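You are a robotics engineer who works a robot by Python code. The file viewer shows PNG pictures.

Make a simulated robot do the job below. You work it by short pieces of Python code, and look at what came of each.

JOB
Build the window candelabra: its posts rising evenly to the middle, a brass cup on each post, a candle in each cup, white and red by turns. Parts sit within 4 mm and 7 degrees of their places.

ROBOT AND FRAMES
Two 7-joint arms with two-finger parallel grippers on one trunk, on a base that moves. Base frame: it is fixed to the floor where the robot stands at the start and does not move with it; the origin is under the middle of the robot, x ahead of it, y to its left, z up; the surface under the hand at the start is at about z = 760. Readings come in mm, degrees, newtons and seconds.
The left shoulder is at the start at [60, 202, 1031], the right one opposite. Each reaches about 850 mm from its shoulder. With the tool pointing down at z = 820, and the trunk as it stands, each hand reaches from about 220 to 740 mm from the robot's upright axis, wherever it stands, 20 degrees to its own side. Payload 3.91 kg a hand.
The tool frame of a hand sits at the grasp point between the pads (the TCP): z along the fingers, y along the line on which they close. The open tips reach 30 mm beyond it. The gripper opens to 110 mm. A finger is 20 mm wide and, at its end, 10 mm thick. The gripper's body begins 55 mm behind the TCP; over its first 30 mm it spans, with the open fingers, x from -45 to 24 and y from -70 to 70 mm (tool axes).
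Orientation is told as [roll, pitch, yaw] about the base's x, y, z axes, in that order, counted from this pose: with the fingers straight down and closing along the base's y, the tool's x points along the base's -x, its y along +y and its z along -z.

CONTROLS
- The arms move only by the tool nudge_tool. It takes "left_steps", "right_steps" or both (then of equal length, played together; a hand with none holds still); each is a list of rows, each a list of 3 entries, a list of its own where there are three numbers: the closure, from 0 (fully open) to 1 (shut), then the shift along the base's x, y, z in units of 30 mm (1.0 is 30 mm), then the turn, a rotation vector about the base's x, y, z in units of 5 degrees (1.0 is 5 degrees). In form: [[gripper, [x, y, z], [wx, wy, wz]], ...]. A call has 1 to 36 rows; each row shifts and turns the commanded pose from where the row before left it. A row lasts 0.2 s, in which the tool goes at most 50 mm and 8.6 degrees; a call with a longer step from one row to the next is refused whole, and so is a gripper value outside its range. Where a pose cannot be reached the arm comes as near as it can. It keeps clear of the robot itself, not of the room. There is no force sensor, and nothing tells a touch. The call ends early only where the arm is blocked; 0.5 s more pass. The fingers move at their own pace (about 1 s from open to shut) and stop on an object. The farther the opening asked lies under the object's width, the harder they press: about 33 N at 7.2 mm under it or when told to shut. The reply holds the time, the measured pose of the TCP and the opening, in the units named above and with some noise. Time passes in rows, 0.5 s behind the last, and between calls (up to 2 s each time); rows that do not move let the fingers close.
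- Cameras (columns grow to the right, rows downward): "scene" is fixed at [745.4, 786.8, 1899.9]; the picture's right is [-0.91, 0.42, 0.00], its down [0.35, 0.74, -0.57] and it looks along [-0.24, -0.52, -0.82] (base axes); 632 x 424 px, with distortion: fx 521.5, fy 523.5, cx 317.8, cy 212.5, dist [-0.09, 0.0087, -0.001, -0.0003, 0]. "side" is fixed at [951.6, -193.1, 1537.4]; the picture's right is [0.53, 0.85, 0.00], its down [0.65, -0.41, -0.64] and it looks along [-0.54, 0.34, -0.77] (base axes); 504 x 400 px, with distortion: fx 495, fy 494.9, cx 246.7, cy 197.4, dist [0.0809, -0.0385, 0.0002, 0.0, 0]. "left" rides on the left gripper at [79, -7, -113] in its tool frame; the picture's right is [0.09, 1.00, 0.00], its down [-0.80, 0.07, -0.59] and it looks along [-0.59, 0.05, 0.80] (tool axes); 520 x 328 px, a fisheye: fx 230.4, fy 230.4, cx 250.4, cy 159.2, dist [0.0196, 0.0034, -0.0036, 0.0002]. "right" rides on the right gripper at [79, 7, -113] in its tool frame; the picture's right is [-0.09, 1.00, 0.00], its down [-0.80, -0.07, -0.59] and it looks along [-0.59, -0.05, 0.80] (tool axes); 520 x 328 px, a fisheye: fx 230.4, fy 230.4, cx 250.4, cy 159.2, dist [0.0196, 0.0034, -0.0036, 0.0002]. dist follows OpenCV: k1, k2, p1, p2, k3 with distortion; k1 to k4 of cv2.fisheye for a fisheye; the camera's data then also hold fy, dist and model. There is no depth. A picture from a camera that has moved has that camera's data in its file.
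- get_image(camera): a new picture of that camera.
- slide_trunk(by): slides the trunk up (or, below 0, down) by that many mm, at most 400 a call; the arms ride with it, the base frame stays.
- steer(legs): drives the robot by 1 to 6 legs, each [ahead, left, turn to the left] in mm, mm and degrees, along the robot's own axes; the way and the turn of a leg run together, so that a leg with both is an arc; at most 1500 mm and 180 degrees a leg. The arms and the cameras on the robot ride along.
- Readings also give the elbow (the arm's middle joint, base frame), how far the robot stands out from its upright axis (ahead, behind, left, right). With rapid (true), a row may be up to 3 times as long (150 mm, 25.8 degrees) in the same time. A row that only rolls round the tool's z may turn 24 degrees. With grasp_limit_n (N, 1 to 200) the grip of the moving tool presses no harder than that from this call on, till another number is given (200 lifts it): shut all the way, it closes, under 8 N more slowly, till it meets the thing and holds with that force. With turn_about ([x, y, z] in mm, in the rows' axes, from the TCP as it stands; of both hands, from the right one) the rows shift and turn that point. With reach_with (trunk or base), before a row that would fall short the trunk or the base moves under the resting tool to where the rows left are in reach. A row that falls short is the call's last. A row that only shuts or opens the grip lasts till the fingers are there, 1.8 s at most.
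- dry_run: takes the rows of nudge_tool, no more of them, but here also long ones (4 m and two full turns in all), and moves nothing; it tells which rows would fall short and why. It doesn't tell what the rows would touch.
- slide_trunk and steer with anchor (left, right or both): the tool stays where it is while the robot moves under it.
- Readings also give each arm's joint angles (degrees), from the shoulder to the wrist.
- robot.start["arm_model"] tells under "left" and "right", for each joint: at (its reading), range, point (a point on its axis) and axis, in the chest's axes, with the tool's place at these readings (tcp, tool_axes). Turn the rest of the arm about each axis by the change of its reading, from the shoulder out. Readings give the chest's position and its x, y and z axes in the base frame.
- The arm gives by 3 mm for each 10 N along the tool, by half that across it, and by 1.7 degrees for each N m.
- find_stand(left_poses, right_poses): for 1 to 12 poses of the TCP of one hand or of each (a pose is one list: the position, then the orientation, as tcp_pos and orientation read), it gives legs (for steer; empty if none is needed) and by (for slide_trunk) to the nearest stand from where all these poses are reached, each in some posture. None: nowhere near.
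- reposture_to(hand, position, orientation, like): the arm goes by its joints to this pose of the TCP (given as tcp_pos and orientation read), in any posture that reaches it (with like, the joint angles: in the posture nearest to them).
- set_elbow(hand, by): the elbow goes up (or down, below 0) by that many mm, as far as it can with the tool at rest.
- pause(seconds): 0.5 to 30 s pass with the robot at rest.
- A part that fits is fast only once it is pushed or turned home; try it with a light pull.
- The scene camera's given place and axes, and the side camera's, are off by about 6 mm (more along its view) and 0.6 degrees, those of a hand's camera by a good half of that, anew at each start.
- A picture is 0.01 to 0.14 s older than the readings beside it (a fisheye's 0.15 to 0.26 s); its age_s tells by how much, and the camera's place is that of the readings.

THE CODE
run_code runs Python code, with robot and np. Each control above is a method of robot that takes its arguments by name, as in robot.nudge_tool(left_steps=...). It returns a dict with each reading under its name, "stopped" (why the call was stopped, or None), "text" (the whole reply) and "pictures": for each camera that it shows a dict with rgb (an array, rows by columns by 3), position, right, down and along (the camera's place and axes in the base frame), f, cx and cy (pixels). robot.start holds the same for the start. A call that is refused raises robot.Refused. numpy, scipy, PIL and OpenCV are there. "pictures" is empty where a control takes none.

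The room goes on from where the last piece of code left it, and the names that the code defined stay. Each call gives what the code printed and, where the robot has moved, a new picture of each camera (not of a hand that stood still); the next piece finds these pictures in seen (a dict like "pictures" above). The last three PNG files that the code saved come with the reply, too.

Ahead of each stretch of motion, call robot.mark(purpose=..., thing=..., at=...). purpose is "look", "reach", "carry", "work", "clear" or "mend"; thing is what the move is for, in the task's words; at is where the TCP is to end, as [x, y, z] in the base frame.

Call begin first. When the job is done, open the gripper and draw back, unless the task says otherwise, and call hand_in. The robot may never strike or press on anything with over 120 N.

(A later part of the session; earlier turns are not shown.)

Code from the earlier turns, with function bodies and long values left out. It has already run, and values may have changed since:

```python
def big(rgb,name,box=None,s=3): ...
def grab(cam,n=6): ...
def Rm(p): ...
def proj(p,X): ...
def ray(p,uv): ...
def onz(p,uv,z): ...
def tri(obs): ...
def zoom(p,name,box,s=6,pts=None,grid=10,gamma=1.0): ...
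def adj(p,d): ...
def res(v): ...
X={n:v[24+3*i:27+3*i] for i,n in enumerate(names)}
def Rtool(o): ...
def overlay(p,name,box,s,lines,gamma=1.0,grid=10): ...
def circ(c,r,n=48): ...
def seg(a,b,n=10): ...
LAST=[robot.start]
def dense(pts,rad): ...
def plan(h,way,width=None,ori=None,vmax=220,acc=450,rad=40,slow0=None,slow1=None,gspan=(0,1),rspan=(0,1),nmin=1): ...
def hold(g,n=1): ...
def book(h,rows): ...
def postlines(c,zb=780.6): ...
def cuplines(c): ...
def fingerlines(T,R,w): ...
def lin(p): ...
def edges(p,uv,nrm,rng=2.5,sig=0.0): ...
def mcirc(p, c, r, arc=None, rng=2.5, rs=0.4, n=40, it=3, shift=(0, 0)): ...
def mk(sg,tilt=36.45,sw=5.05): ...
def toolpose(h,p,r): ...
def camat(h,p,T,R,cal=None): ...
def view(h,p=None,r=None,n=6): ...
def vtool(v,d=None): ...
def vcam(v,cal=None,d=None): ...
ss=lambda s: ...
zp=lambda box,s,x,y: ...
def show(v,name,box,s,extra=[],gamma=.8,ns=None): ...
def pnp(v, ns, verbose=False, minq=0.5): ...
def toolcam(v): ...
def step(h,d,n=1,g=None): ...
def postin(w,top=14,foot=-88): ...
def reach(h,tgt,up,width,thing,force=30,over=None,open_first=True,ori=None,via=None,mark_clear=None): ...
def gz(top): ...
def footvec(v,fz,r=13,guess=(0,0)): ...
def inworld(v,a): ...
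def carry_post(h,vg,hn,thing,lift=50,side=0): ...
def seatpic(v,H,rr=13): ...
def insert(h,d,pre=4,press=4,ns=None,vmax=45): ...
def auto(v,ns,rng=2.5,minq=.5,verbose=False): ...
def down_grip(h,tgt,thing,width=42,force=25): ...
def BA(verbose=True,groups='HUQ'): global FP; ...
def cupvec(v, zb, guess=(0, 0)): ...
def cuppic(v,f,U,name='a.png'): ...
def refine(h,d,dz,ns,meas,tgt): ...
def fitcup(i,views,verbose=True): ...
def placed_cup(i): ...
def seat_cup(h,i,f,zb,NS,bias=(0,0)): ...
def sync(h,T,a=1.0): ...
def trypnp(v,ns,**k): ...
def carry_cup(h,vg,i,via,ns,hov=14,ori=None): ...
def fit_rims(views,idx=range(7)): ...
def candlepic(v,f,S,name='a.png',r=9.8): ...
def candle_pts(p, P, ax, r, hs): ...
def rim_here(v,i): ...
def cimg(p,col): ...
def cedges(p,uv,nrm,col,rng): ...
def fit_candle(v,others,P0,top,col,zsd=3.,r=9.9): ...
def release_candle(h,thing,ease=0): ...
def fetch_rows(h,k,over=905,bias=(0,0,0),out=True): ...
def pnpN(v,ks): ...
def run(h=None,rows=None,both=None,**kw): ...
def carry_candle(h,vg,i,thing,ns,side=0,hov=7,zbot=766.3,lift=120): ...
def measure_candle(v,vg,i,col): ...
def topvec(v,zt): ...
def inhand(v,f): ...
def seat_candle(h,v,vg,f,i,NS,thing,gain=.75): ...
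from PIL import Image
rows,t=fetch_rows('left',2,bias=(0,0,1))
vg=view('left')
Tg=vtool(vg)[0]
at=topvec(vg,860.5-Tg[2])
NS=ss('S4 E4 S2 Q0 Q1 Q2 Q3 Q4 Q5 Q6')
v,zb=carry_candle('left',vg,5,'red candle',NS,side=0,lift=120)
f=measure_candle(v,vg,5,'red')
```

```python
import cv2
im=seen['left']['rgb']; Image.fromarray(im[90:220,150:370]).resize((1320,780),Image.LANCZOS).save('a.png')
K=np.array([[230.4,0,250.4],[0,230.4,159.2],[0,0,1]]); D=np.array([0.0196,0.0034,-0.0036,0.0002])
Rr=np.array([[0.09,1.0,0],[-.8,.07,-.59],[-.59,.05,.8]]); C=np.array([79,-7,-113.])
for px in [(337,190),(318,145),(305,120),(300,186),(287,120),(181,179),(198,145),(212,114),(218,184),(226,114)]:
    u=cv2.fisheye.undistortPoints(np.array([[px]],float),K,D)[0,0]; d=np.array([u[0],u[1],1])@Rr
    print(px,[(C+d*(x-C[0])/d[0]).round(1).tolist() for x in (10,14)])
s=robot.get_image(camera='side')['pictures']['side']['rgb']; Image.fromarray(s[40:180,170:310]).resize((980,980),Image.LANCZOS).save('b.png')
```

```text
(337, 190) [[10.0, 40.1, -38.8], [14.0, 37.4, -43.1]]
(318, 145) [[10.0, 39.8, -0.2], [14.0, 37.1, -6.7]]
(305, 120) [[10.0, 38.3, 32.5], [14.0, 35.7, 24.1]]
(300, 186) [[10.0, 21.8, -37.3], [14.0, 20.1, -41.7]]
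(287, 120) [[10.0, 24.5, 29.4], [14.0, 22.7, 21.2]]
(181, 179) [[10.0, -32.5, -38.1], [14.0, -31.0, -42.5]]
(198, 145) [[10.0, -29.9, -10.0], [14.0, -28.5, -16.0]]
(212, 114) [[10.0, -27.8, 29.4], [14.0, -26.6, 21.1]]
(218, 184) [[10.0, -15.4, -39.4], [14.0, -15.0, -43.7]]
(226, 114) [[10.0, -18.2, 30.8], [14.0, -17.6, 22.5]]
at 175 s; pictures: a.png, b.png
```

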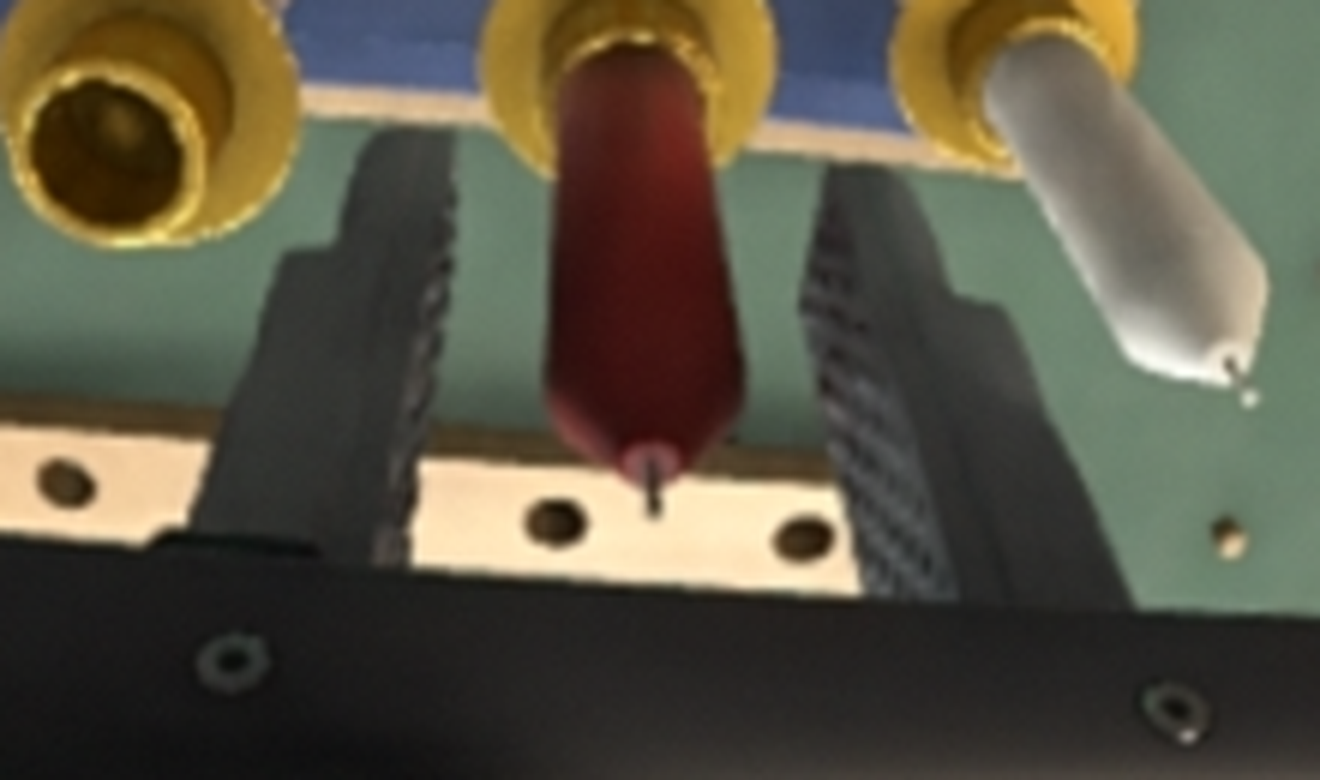

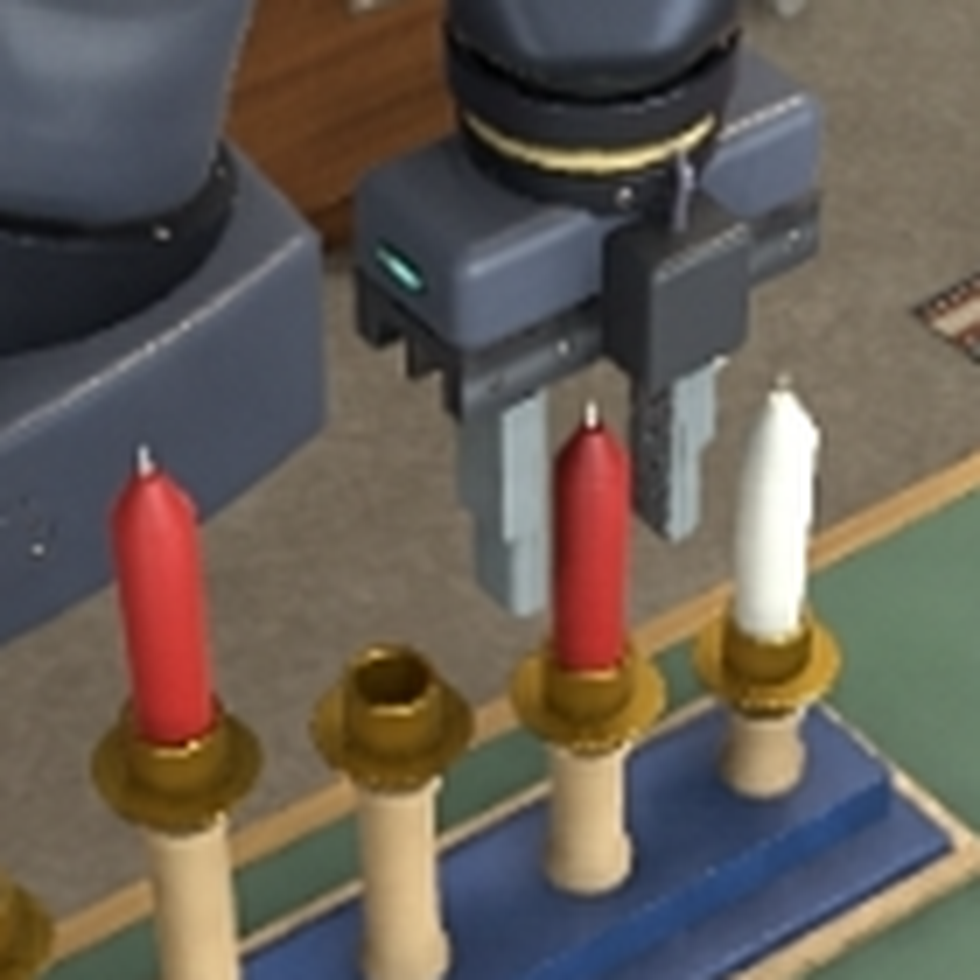

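```python
rows,t=fetch_rows('left',5,bias=(0,0,2.5))
robot.mark(purpose='reach',thing='white candle',at=t.round(1).tolist())
r=run('left',rows,grasp_limit_n=15); print(LAST[0]['left_gripper_width'])
vg=view('left'); Tg=vtool(vg)[0]; at=topvec(vg,860.5-Tg[2]); vg['a']=at[:2]+[-.5,0]; print(Tg,at)
```

```text
left 13 rows t 179.2 cmd [634.76 217.95 852.5 ] meas [634.4, 217.1, 853.7] d [-0.36 -0.85  1.2 ] [-0.1, 0.0, 4.9] w 19.1  
   elbows [355.6, 259.4, 1183.7] [96.7, -317.2, 1347.3]
19.1
top [0.6  0.28 7.13] 0.72 0.02
[634.55 217.26 853.37] [0.6  0.28 7.13]
at 179 s; pictures: scene, left, side
```

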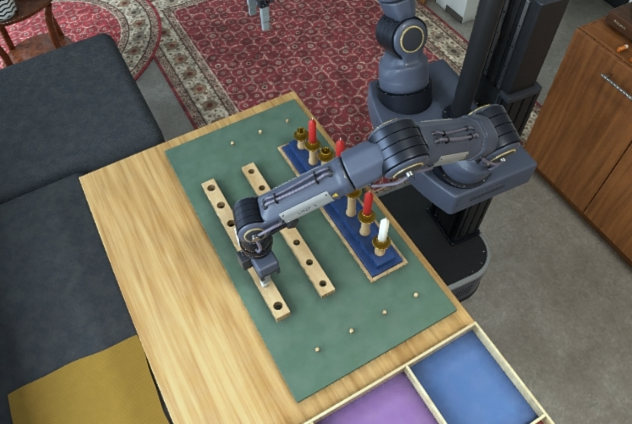

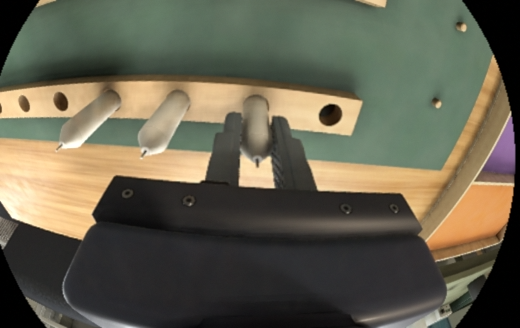

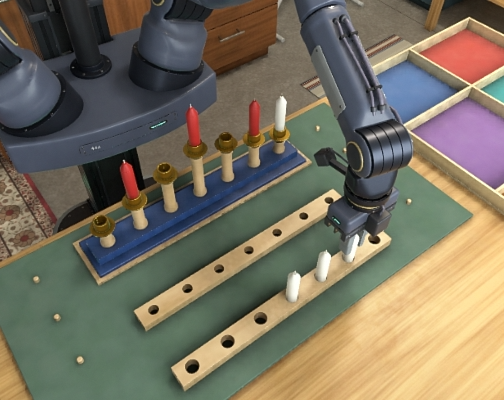

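```python
NS=ss('S2 E2 S0 Q0 Q1 Q2 Q3 Q4 Q5 Q6')
v,zb=carry_candle('left',vg,4,'white candle',NS,side=0,lift=120)
f=measure_candle(v,vg,4,'white')
```

```text
left 16 rows t 182.8 cmd [ 360.88  129.57 1000.75] meas [360.2, 130.1, 1001.7] d [-0.68  0.53  0.95] [-0.2, -0.1, 4.9] w 19.1  
   elbows [143.5, 283.1, 1349.2] [99.8, -318.5, 1342.1]
pnp 8 d [-0.6   0.81 -0.55  0.03 -0.01  0.03] rms 0.1 T [ 360.37  130.28 1001.22] T-cmd [-0.51  0.71  0.47] [-0.1  -0.11  4.96]
['S2', 'E2', 'S0', 'Q0', 'Q1', 'Q2', 'Q3', 'Q6']
top [0.54 0.21 7.13] 0.72 0.12
candle foot [360.95 130.48 916.06] px [0.43] cost 11.5
candle foot [360.97 130.32 915.99] px [ 0.42  0.13 -0.03] cost 24.5
dish here [360.8  129.84 889.67] map rim [360.95 129.86 906.68] 0.68 [-0.02 -0.26 -0.02]
straight down from top [361.06 130.4  916.05] corr [-0.02 -0.46 -9.31]
at 183 s; pictures: scene, left, side, a.png
```

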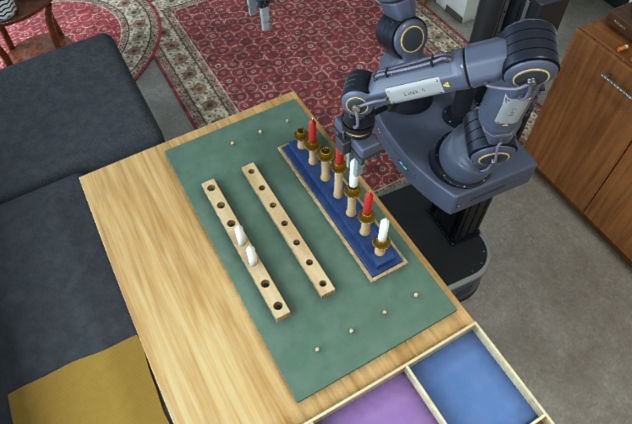

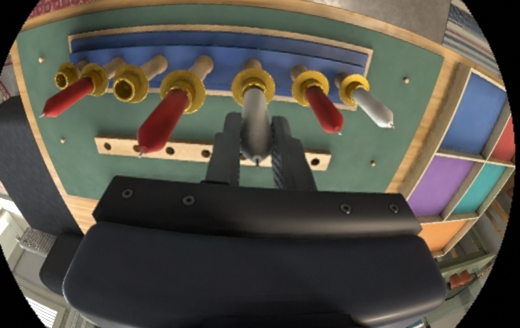

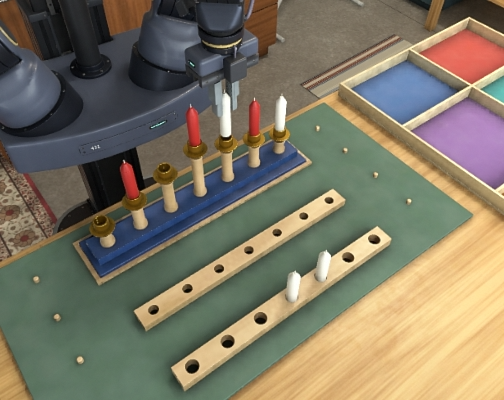

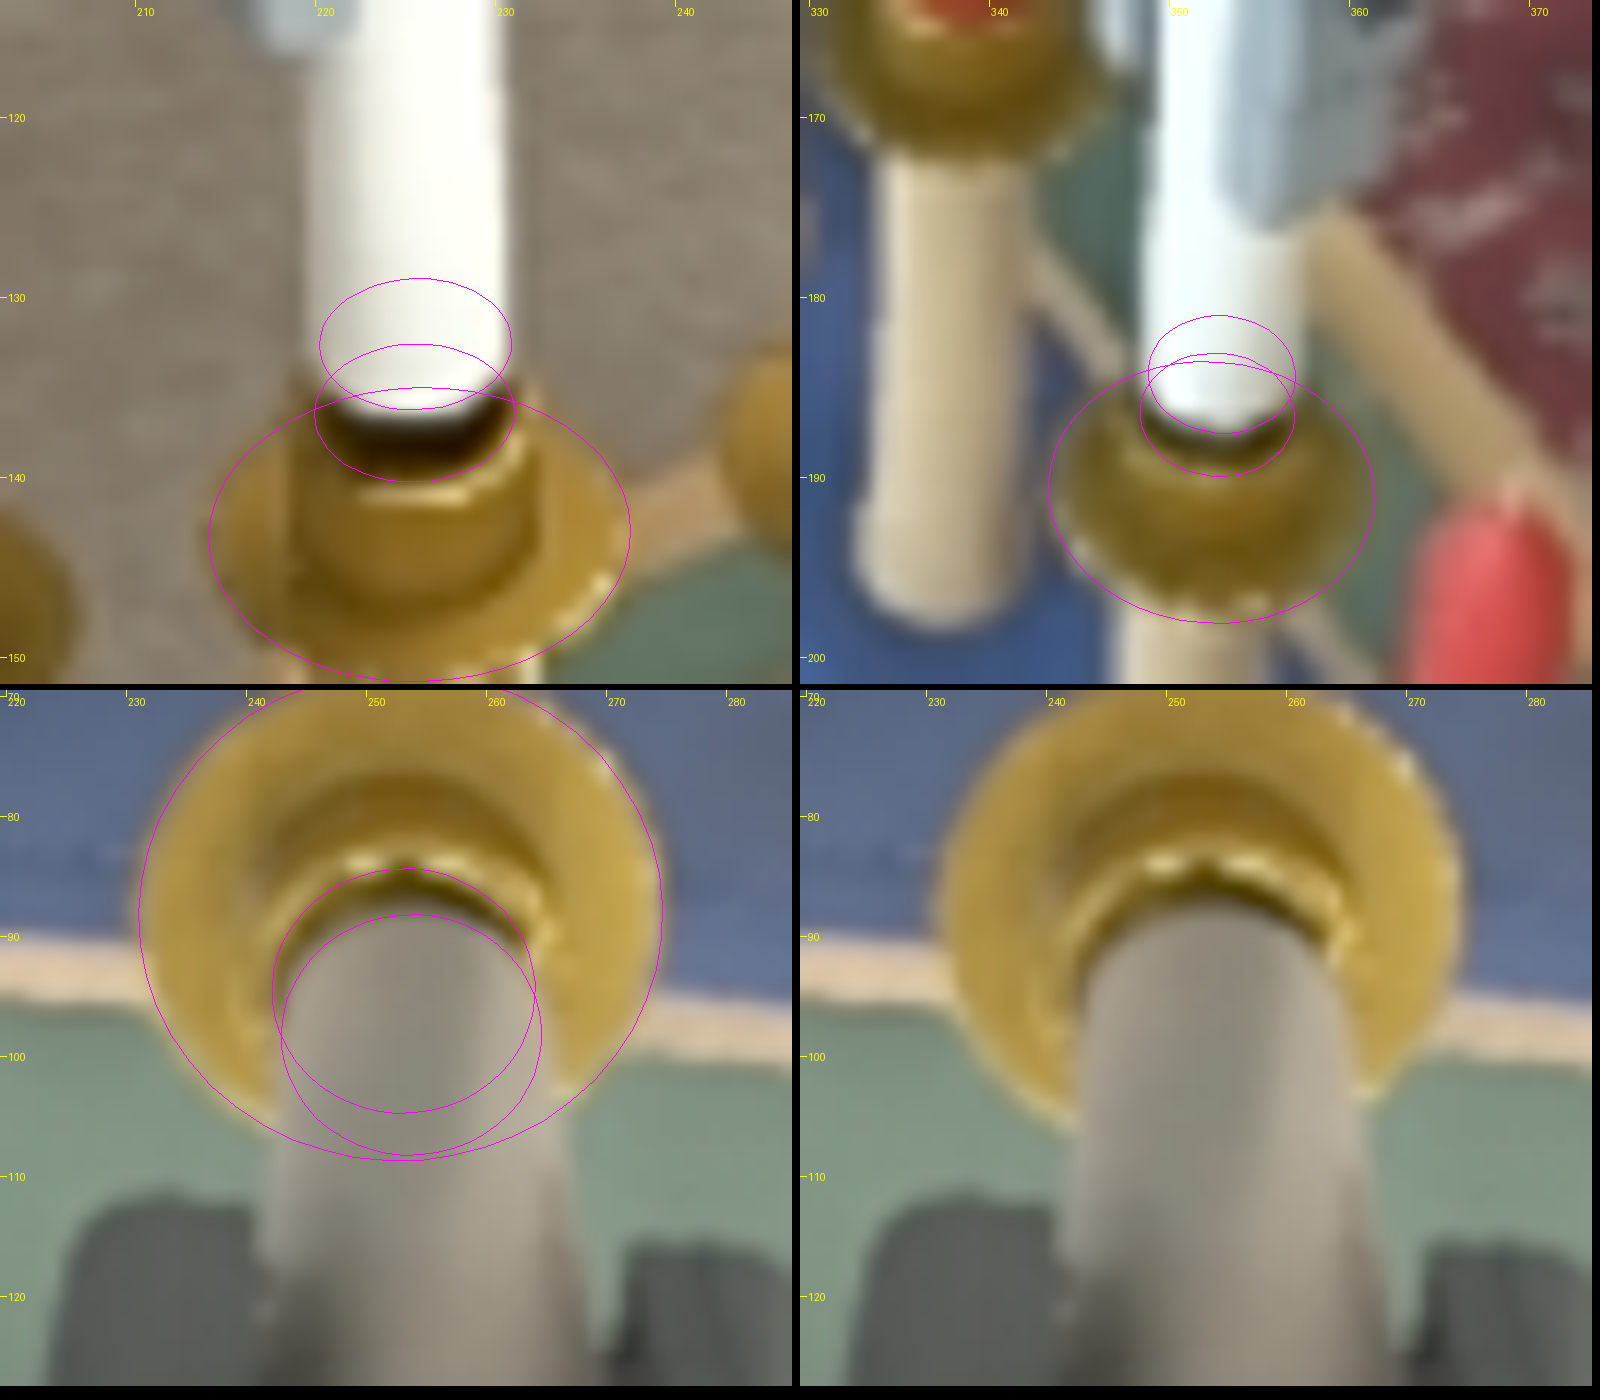

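```python
v3=seat_candle('left',v,vg,f,4,NS,'white candle')
```

```text
left 7 rows t 184.7 cmd [360.36 129.93 975.2 ] meas [360.7, 128.7, 975.9] d [ 0.34 -1.23  0.7 ] [-0.2, -0.1, 5.0] w 19.1  
   elbows [153.7, 280.2, 1344.7] [97.8, -315.2, 1346.7]
pnp 7 d [ 0.49  1.24  0.28  0.04 -0.    0.  ] rms 0.09 T [361.39 129.54 976.2 ] T-cmd [ 1.04 -0.38  1.  ] [-0.12 -0.05  4.98]
TCP - expected seat [ 1.04 -0.38  0.5 ]
top [0.54 0.21 7.13] 0.72 0.12
top [0.49 0.27 7.13] 0.71 0.03
left 1 rows t 185.4 cmd [360.36 129.93 975.2 ] meas [361.6, 127.7, 974.9] d [ 1.24 -2.23 -0.3 ] [-0.3, -0.1, 5.0] w 40.3  
   elbows [153.7, 280.2, 1344.7] [97.8, -315.2, 1346.7]
pnp 6 d [-0.45  1.06  0.41  0.01 -0.02  0.03] rms 0.06 T [361.49 129.25 975.63] T-cmd [ 1.13 -0.68  0.43] [-0.18 -0.15  5.  ]
top [0.72 0.76 7.13] 0.65 0.05
top over rim [ 1.17  0.23 76.08]
at 185 s; pictures: scene, left, side, c.png
```

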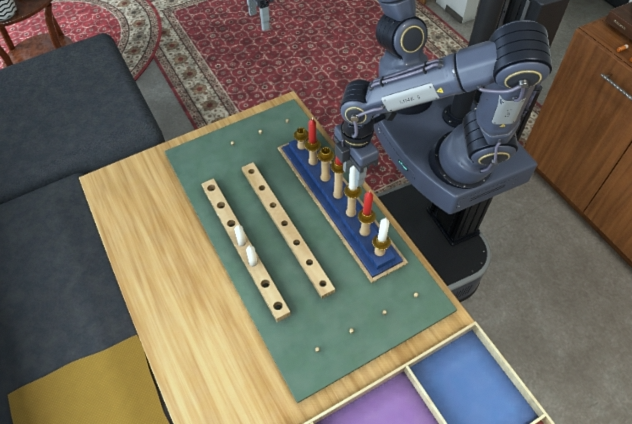

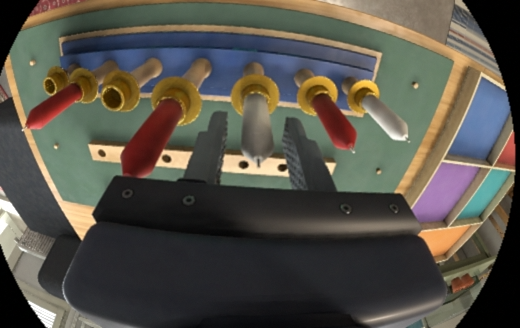

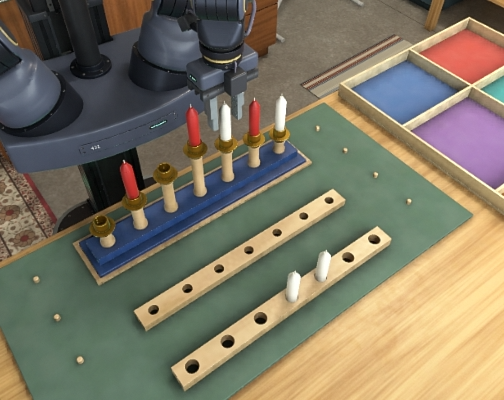

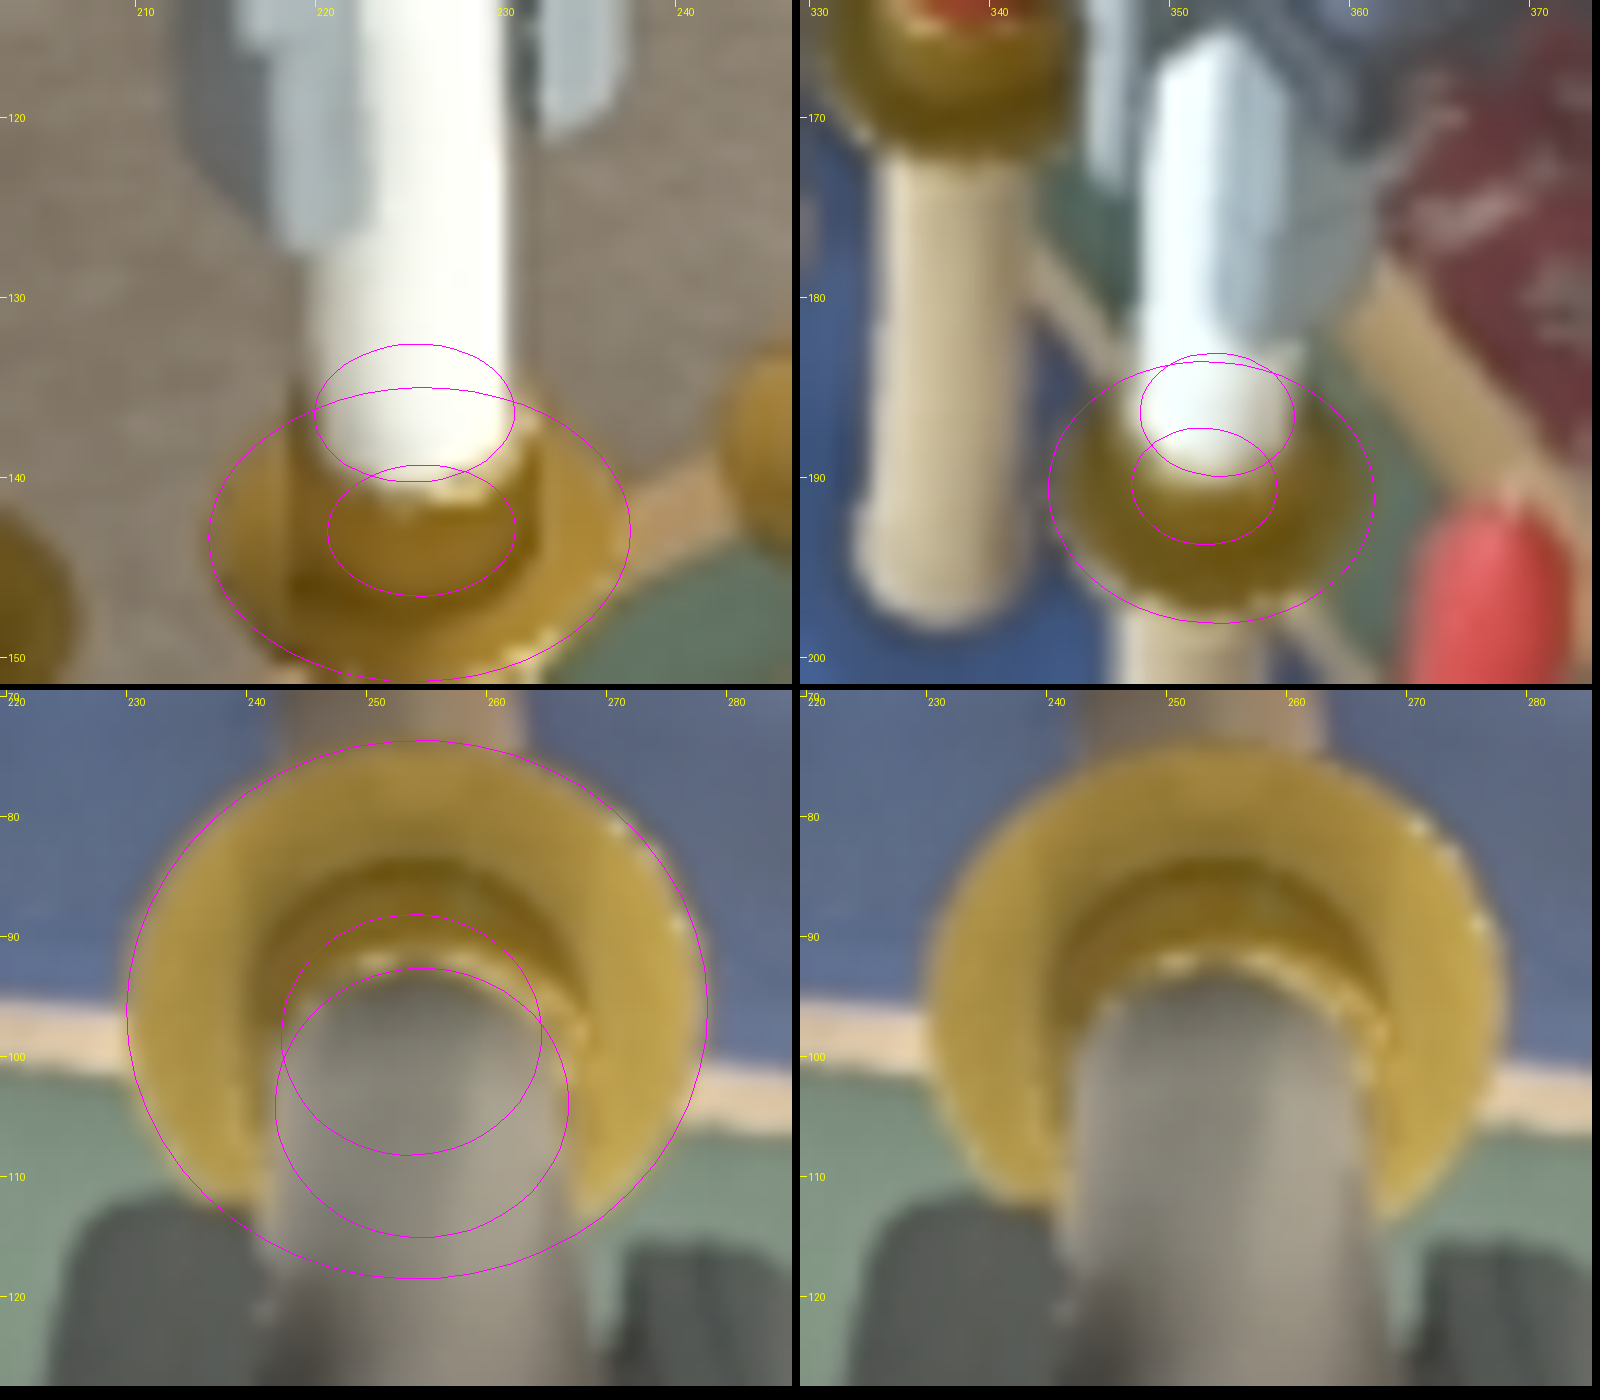

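```python
rows,t=fetch_rows('left',4,bias=(0,0,2.5))
robot.mark(purpose='reach',thing='white candle',at=t.round(1).tolist())
r=run('left',rows,grasp_limit_n=15); print(LAST[0]['left_gripper_width'])
vg=view('left'); Tg=vtool(vg)[0]; at=topvec(vg,860.5-Tg[2]); vg['a']=at[:2]+[-.5,0]; print(Tg,at)
```

```text
left 13 rows t 189.8 cmd [640.33 152.34 852.5 ] meas [639.9, 150.5, 852.1] d [-0.43 -1.84 -0.4 ] [0.3, -0.2, 4.8] w 19.7  
   elbows [364.5, 219.0, 1178.2] [98.4, -317.4, 1345.3]
19.7
top [0.05 0.06 8.42] 0.63 0.16
[640.2  151.26 852.08] [0.05 0.06 8.42]
at 190 s; pictures: scene, left, side
```

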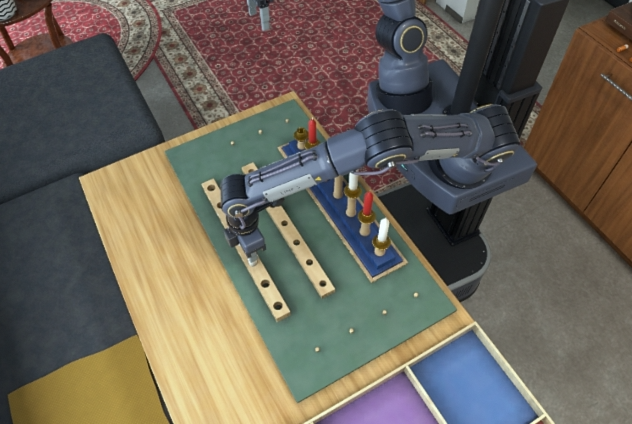

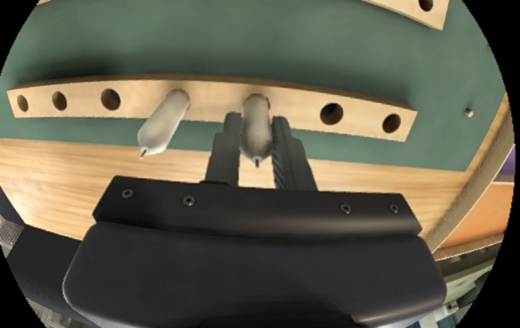

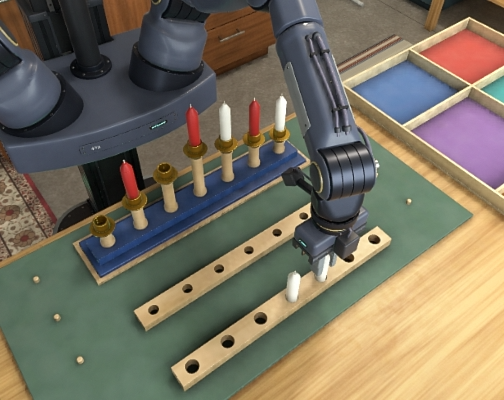

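```python
NS=ss('S0 E0 Q0 Q1 Q2 Q3 Q4 Q5 Q6')
v,zb=carry_candle('left',vg,2,'white candle',NS,side=0,lift=120)
f=measure_candle(v,vg,2,'white')
```

```text
left 16 rows t 193.1 cmd [372.58  -1.44 999.46] meas [371.3, -2.5, 1001.5] d [-1.28 -1.06  2.04] [0.0, -0.1, 4.8] w 19.3  
   elbows [202.2, 205.4, 1335.4] [98.4, -317.4, 1345.3]
pnp 8 d [ 0.76 -0.2  -0.71 -0.04  0.02  0.07] rms 0.4 T [ 373.03   -2.89 1000.72] T-cmd [ 0.46 -1.45  1.25] [-0.   -0.09  4.9 ]
['S0', 'E0', 'Q0', 'Q1', 'Q2', 'Q4', 'Q5', 'Q6']
top [-0.14  0.23  8.42] 0.62 -0.06
candle foot [371.99  -2.62 916.86] px [0.28] cost 7.2
candle foot [371.79  -2.67 917.38] px [0.24 0.08 0.16] cost 10.7
dish here [371.88  -1.06 889.66] map rim [372.13  -1.43 906.68] 0.65 [ 0.37 -0.15 -0.08]
straight down from top [373.    -2.66 916.83] corr [  0.34   1.25 -10.69]
at 193 s; pictures: scene, left, side, a.png
```

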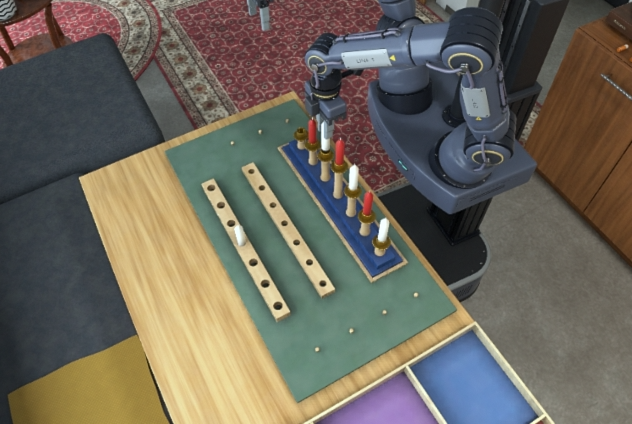

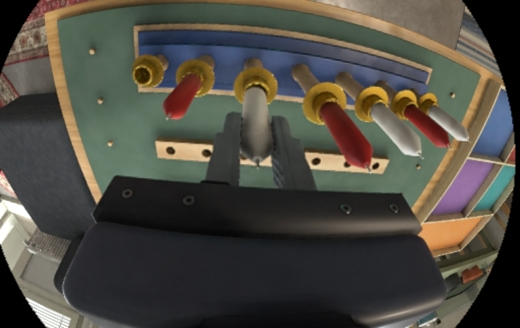

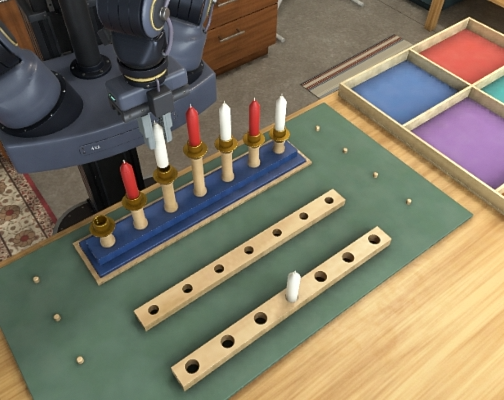

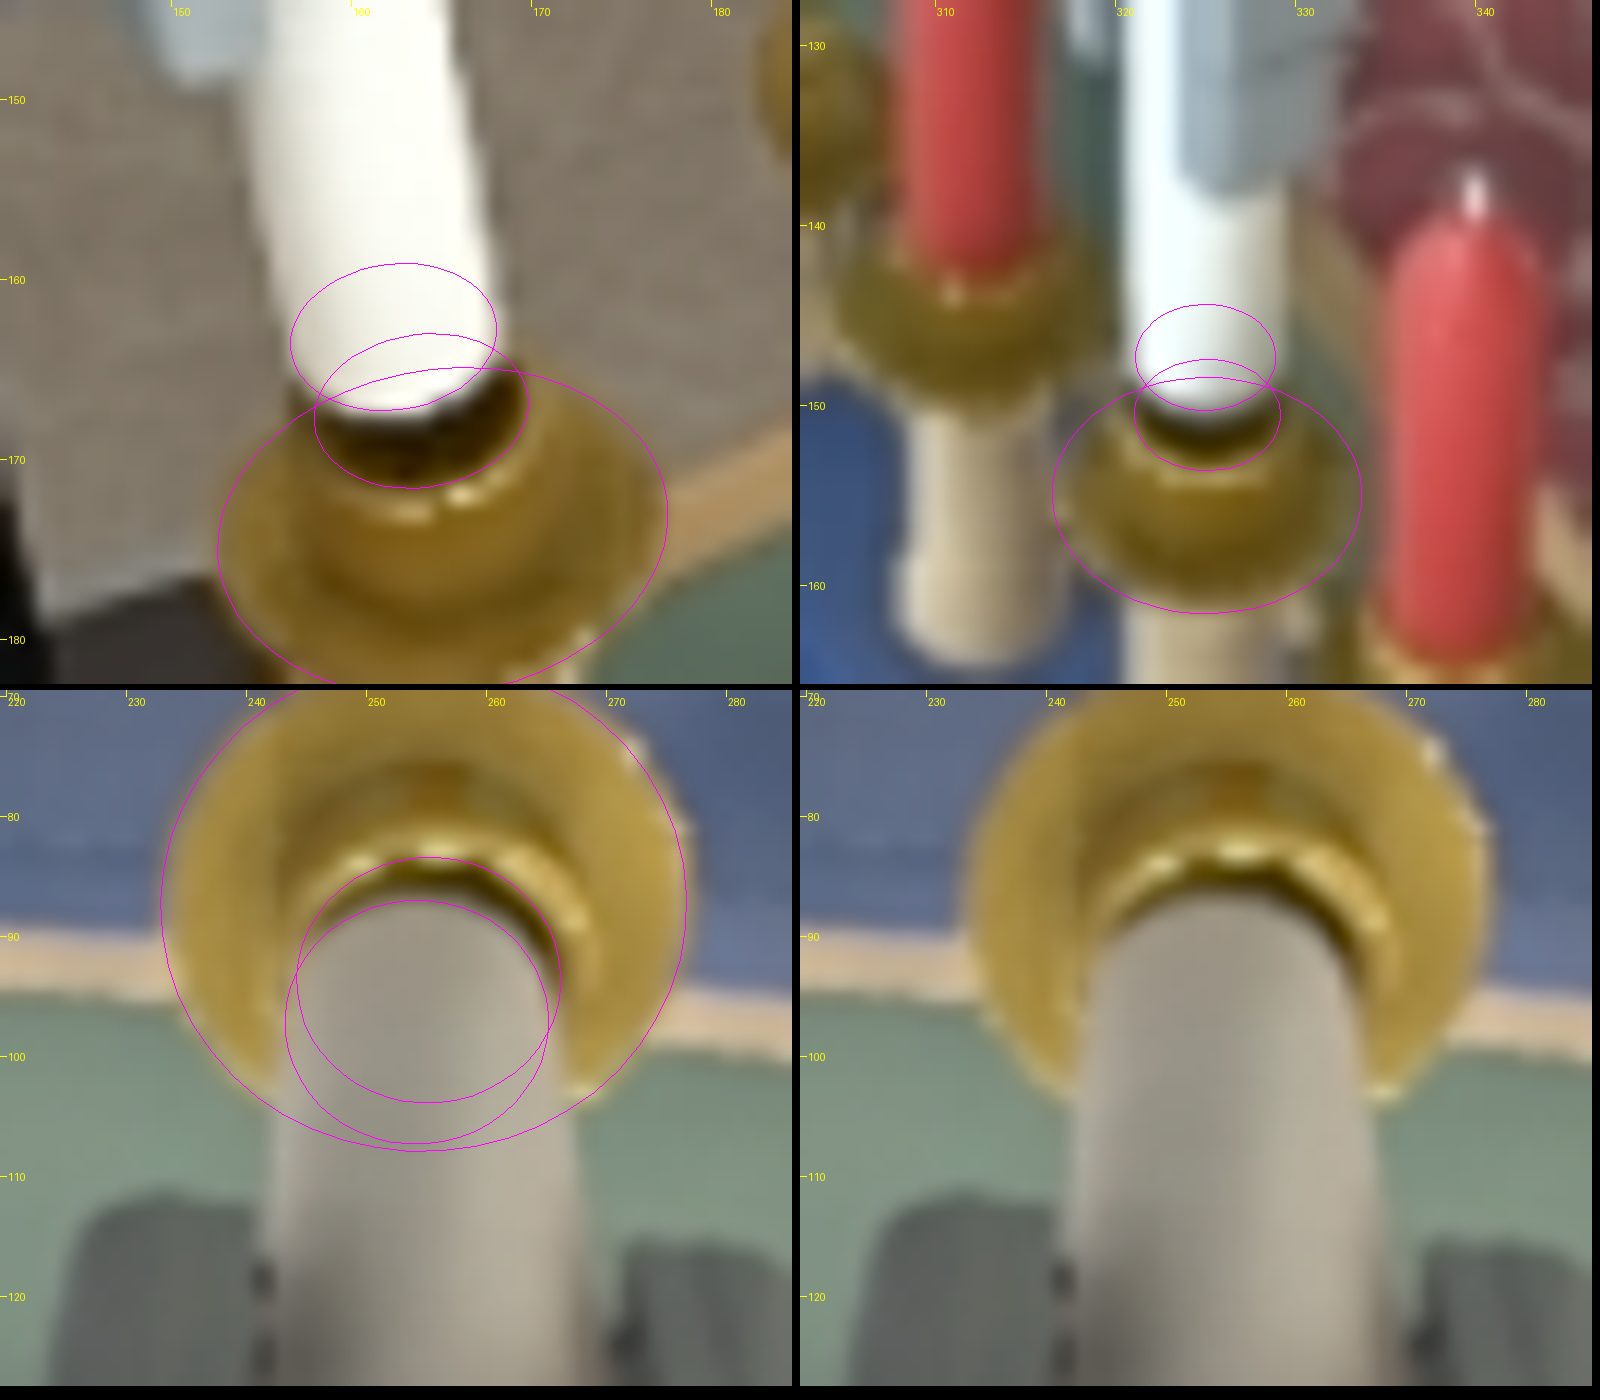

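```python
NS=ss('S0 E0 Q0 Q1 Q5 Q6')
v3=seat_candle('left',v,vg,f+[.3,-.1,0],2,NS,'white candle',gain=.65)
```

```text
left 7 rows t 194.7 cmd [373.06  -2.01 973.91] meas [372.3, -3.4, 974.7] d [-0.76 -1.39  0.79] [0.0, -0.2, 4.8] w 19.3  
   elbows [210.8, 202.9, 1331.3] [102.8, -317.5, 1344.5]
pnp 4 d [ 0.64  0.91  0.02  0.01 -0.01  0.02] rms 0.13 T [373.64  -2.5  974.56] T-cmd [ 0.58 -0.49  0.65] [ 0.01 -0.21  4.93]
TCP - expected seat [ 0.58 -0.49  0.15]
top [-0.14  0.23  8.42] 0.62 -0.06
top [-0.07  0.34  8.42] 0.57 0.07
left 1 rows t 195.7 cmd [373.06  -2.01 973.91] meas [371.9, -2.5, 972.7] d [-1.16 -0.49 -1.21] [-0.1, -0.4, 5.0] w 39.9  
   elbows [210.8, 202.9, 1331.3] [103.2, -318.8, 1346.4]
pnp 2 d [-0.1   0.47 -0.64  0.01  0.02 -0.  ] rms 0.07 T [372.05  -2.38 972.31] T-cmd [-1.01 -0.37 -1.6 ] [-0.   -0.34  5.  ]
top [2.59 0.03 8.42] 0.44 -0.68
top over rim [ 2.45 -0.7  74.06]
at 196 s; pictures: scene, left, side, c.png
```

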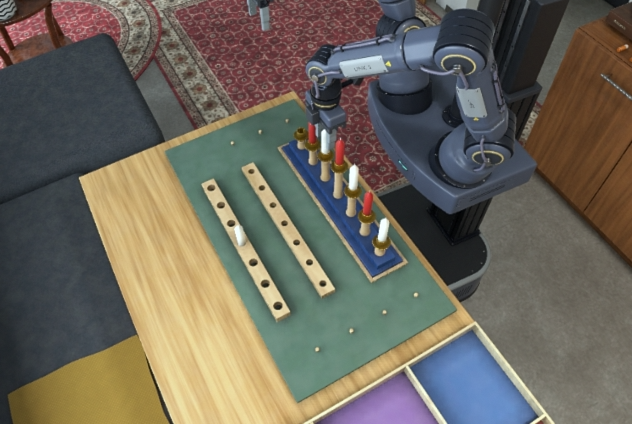

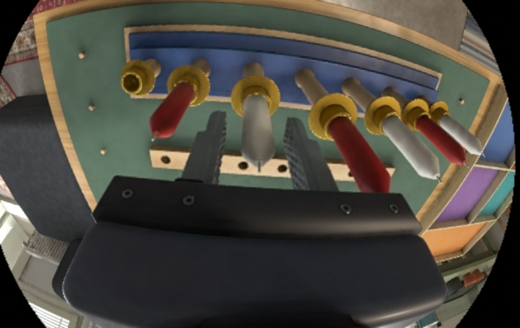

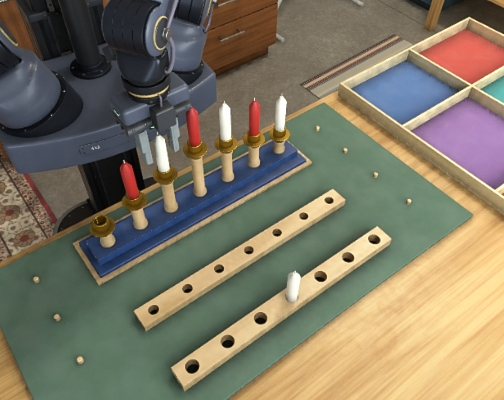

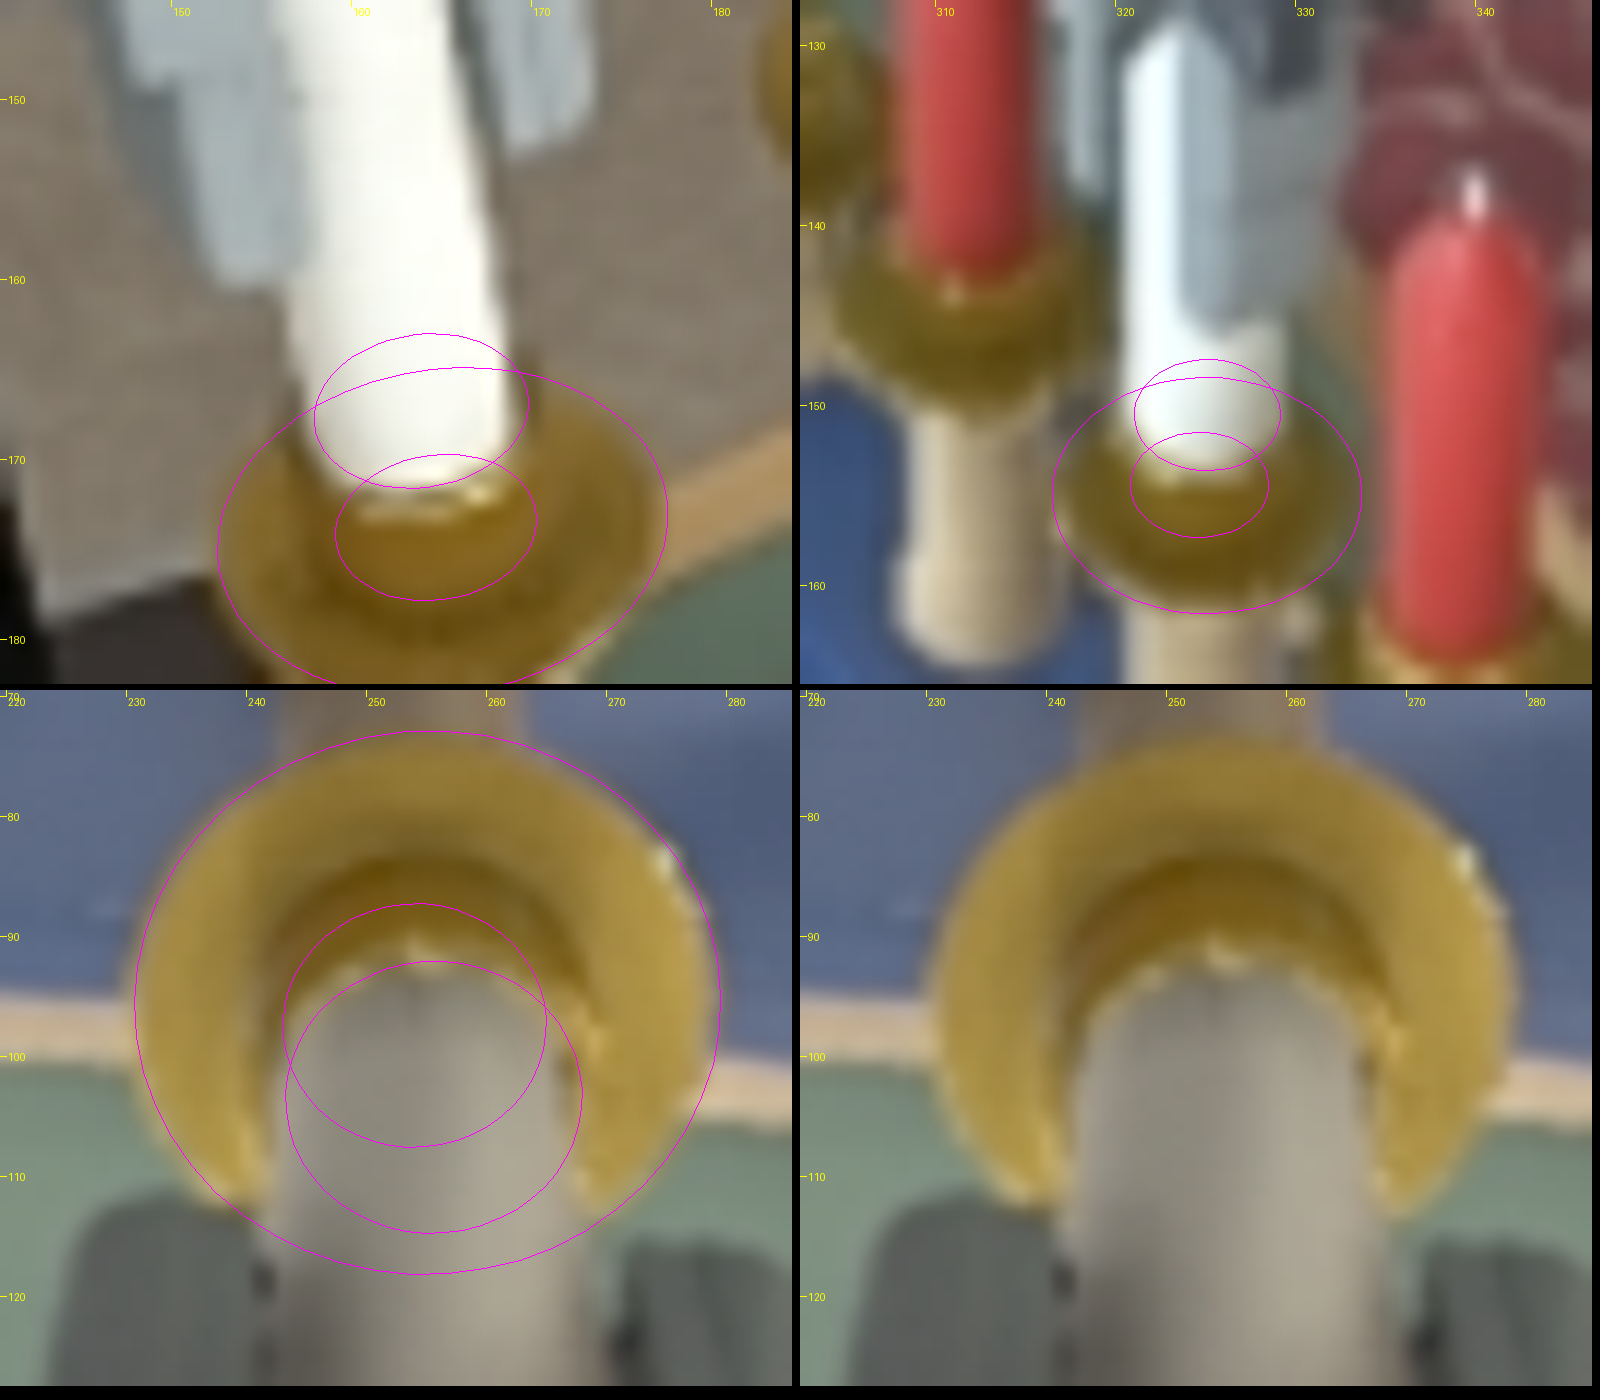

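```python
rows,t=fetch_rows('left',3,bias=(0,.8,2.5))
robot.mark(purpose='reach',thing='white candle',at=t.round(1).tolist())
r=run('left',rows,grasp_limit_n=15); print(LAST[0]['left_gripper_width'])
vg=view('left'); Tg=vtool(vg)[0]; at=topvec(vg,860.5-Tg[2]); vg['a']=at[:2]+[-.5,0]; print(Tg,at)
```

```text
left 13 rows t 200.4 cmd [645.89  87.52 852.5 ] meas [646.0, 87.6, 852.7] d [0.11 0.08 0.2 ] [-0.2, -0.2, 5.0] w 19.2  
   elbows [373.1, 183.9, 1160.7] [103.2, -318.8, 1346.4]
19.2
top [-1.26  0.4   8.1 ] 0.63 0.11
[646.23  88.42 852.4 ] [-1.26  0.4   8.1 ]
at 200 s; pictures: scene, left, side
```

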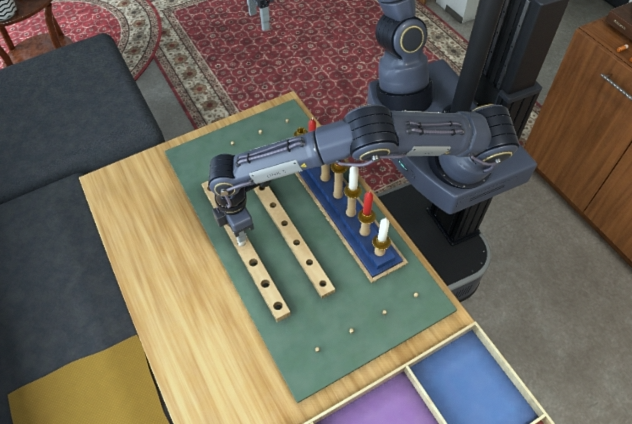

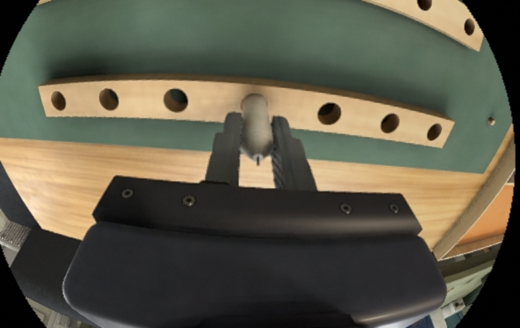

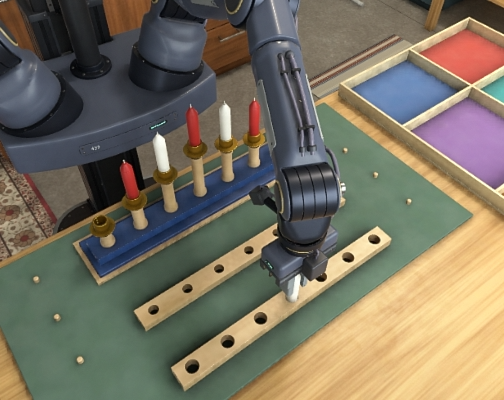

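```python
print(sorted(X))
NS=ss('Q0 Q1 Q2 Q3 Q4 Q5 Q6')
v,zb=carry_candle('left',vg,0,'white candle',NS,side=0,lift=120)
f=measure_candle(v,vg,0,'white')
```

```text
['C0', 'C1', 'C2', 'C3', 'C4', 'C5', 'C6', 'D0', 'D1', 'D2', 'D3', 'D4', 'D5', 'D6', 'E0', 'E1', 'E2', 'E3', 'E4', 'E5', 'E6', 'F0', 'F1', 'F2', 'F3', 'G0', 'G1', 'G2', 'G3', 'G4', 'G5', 'G6', 'H0', 'H1', 'H2', 'H3', 'H4', 'H5', 'H6', 'K0', 'K1', 'K2', 'K3', 'M0', 'M1', 'M2', 'M3', 'N0', 'N1', 'N2', 'N3', 'N4', 'N5', 'N6', 'P0', 'P1', 'P2', 'P3', 'P4', 'P5', 'P6', 'Q0', 'Q1', 'Q2', 'Q3', 'Q4', 'Q5', 'Q6', 'R0', 'R1', 'R2', 'R3', 'S0', 'S1', 'S2', 'S3', 'S4', 'S5', 'S6', 'T0', 'T1', 'T2', 'T3', 'T4', 'T5', 'T6', 'U0', 'U1', 'U2', 'U3', 'U4', 'U5', 'U6', 'W0', 'W1', 'W2', 'W6']
left 17 rows t 203.9 cmd [ 385.5  -134.19  951.61] meas [382.8, -133.0, 950.9] d [-2.7   1.19 -0.71] [0.0, 0.0, 5.0] w 19.2  
   elbows [253.3, 102.7, 1289.7] [103.2, -318.8, 1346.4]
pnp 5 d [ 1.2   0.42  0.3   0.02 -0.02 -0.04] rms 0.05 T [ 385.38 -132.63  951.46] T-cmd [-0.13  1.56 -0.14] [ 0.01 -0.05  4.92]
['Q0', 'Q2', 'Q3', 'Q4', 'Q5']
top [-0.93  0.41  8.1 ] 0.76 0.33
candle foot [ 384.28 -133.01  867.27] px [0.26] cost 7.5
candle foot [ 384.03 -133.1   867.73] px [ 0.2   0.05 -0.03] cost 10.5
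dish here [ 383.51 -133.97  841.43] map rim [ 383.72 -133.94  858.5 ] 0.86 [-0.04 -0.14  0.03]
straight down from top [ 384.49 -132.28  867.26] corr [-0.32 -0.84 -9.22]
at 204 s; pictures: scene, left, side, a.png
```

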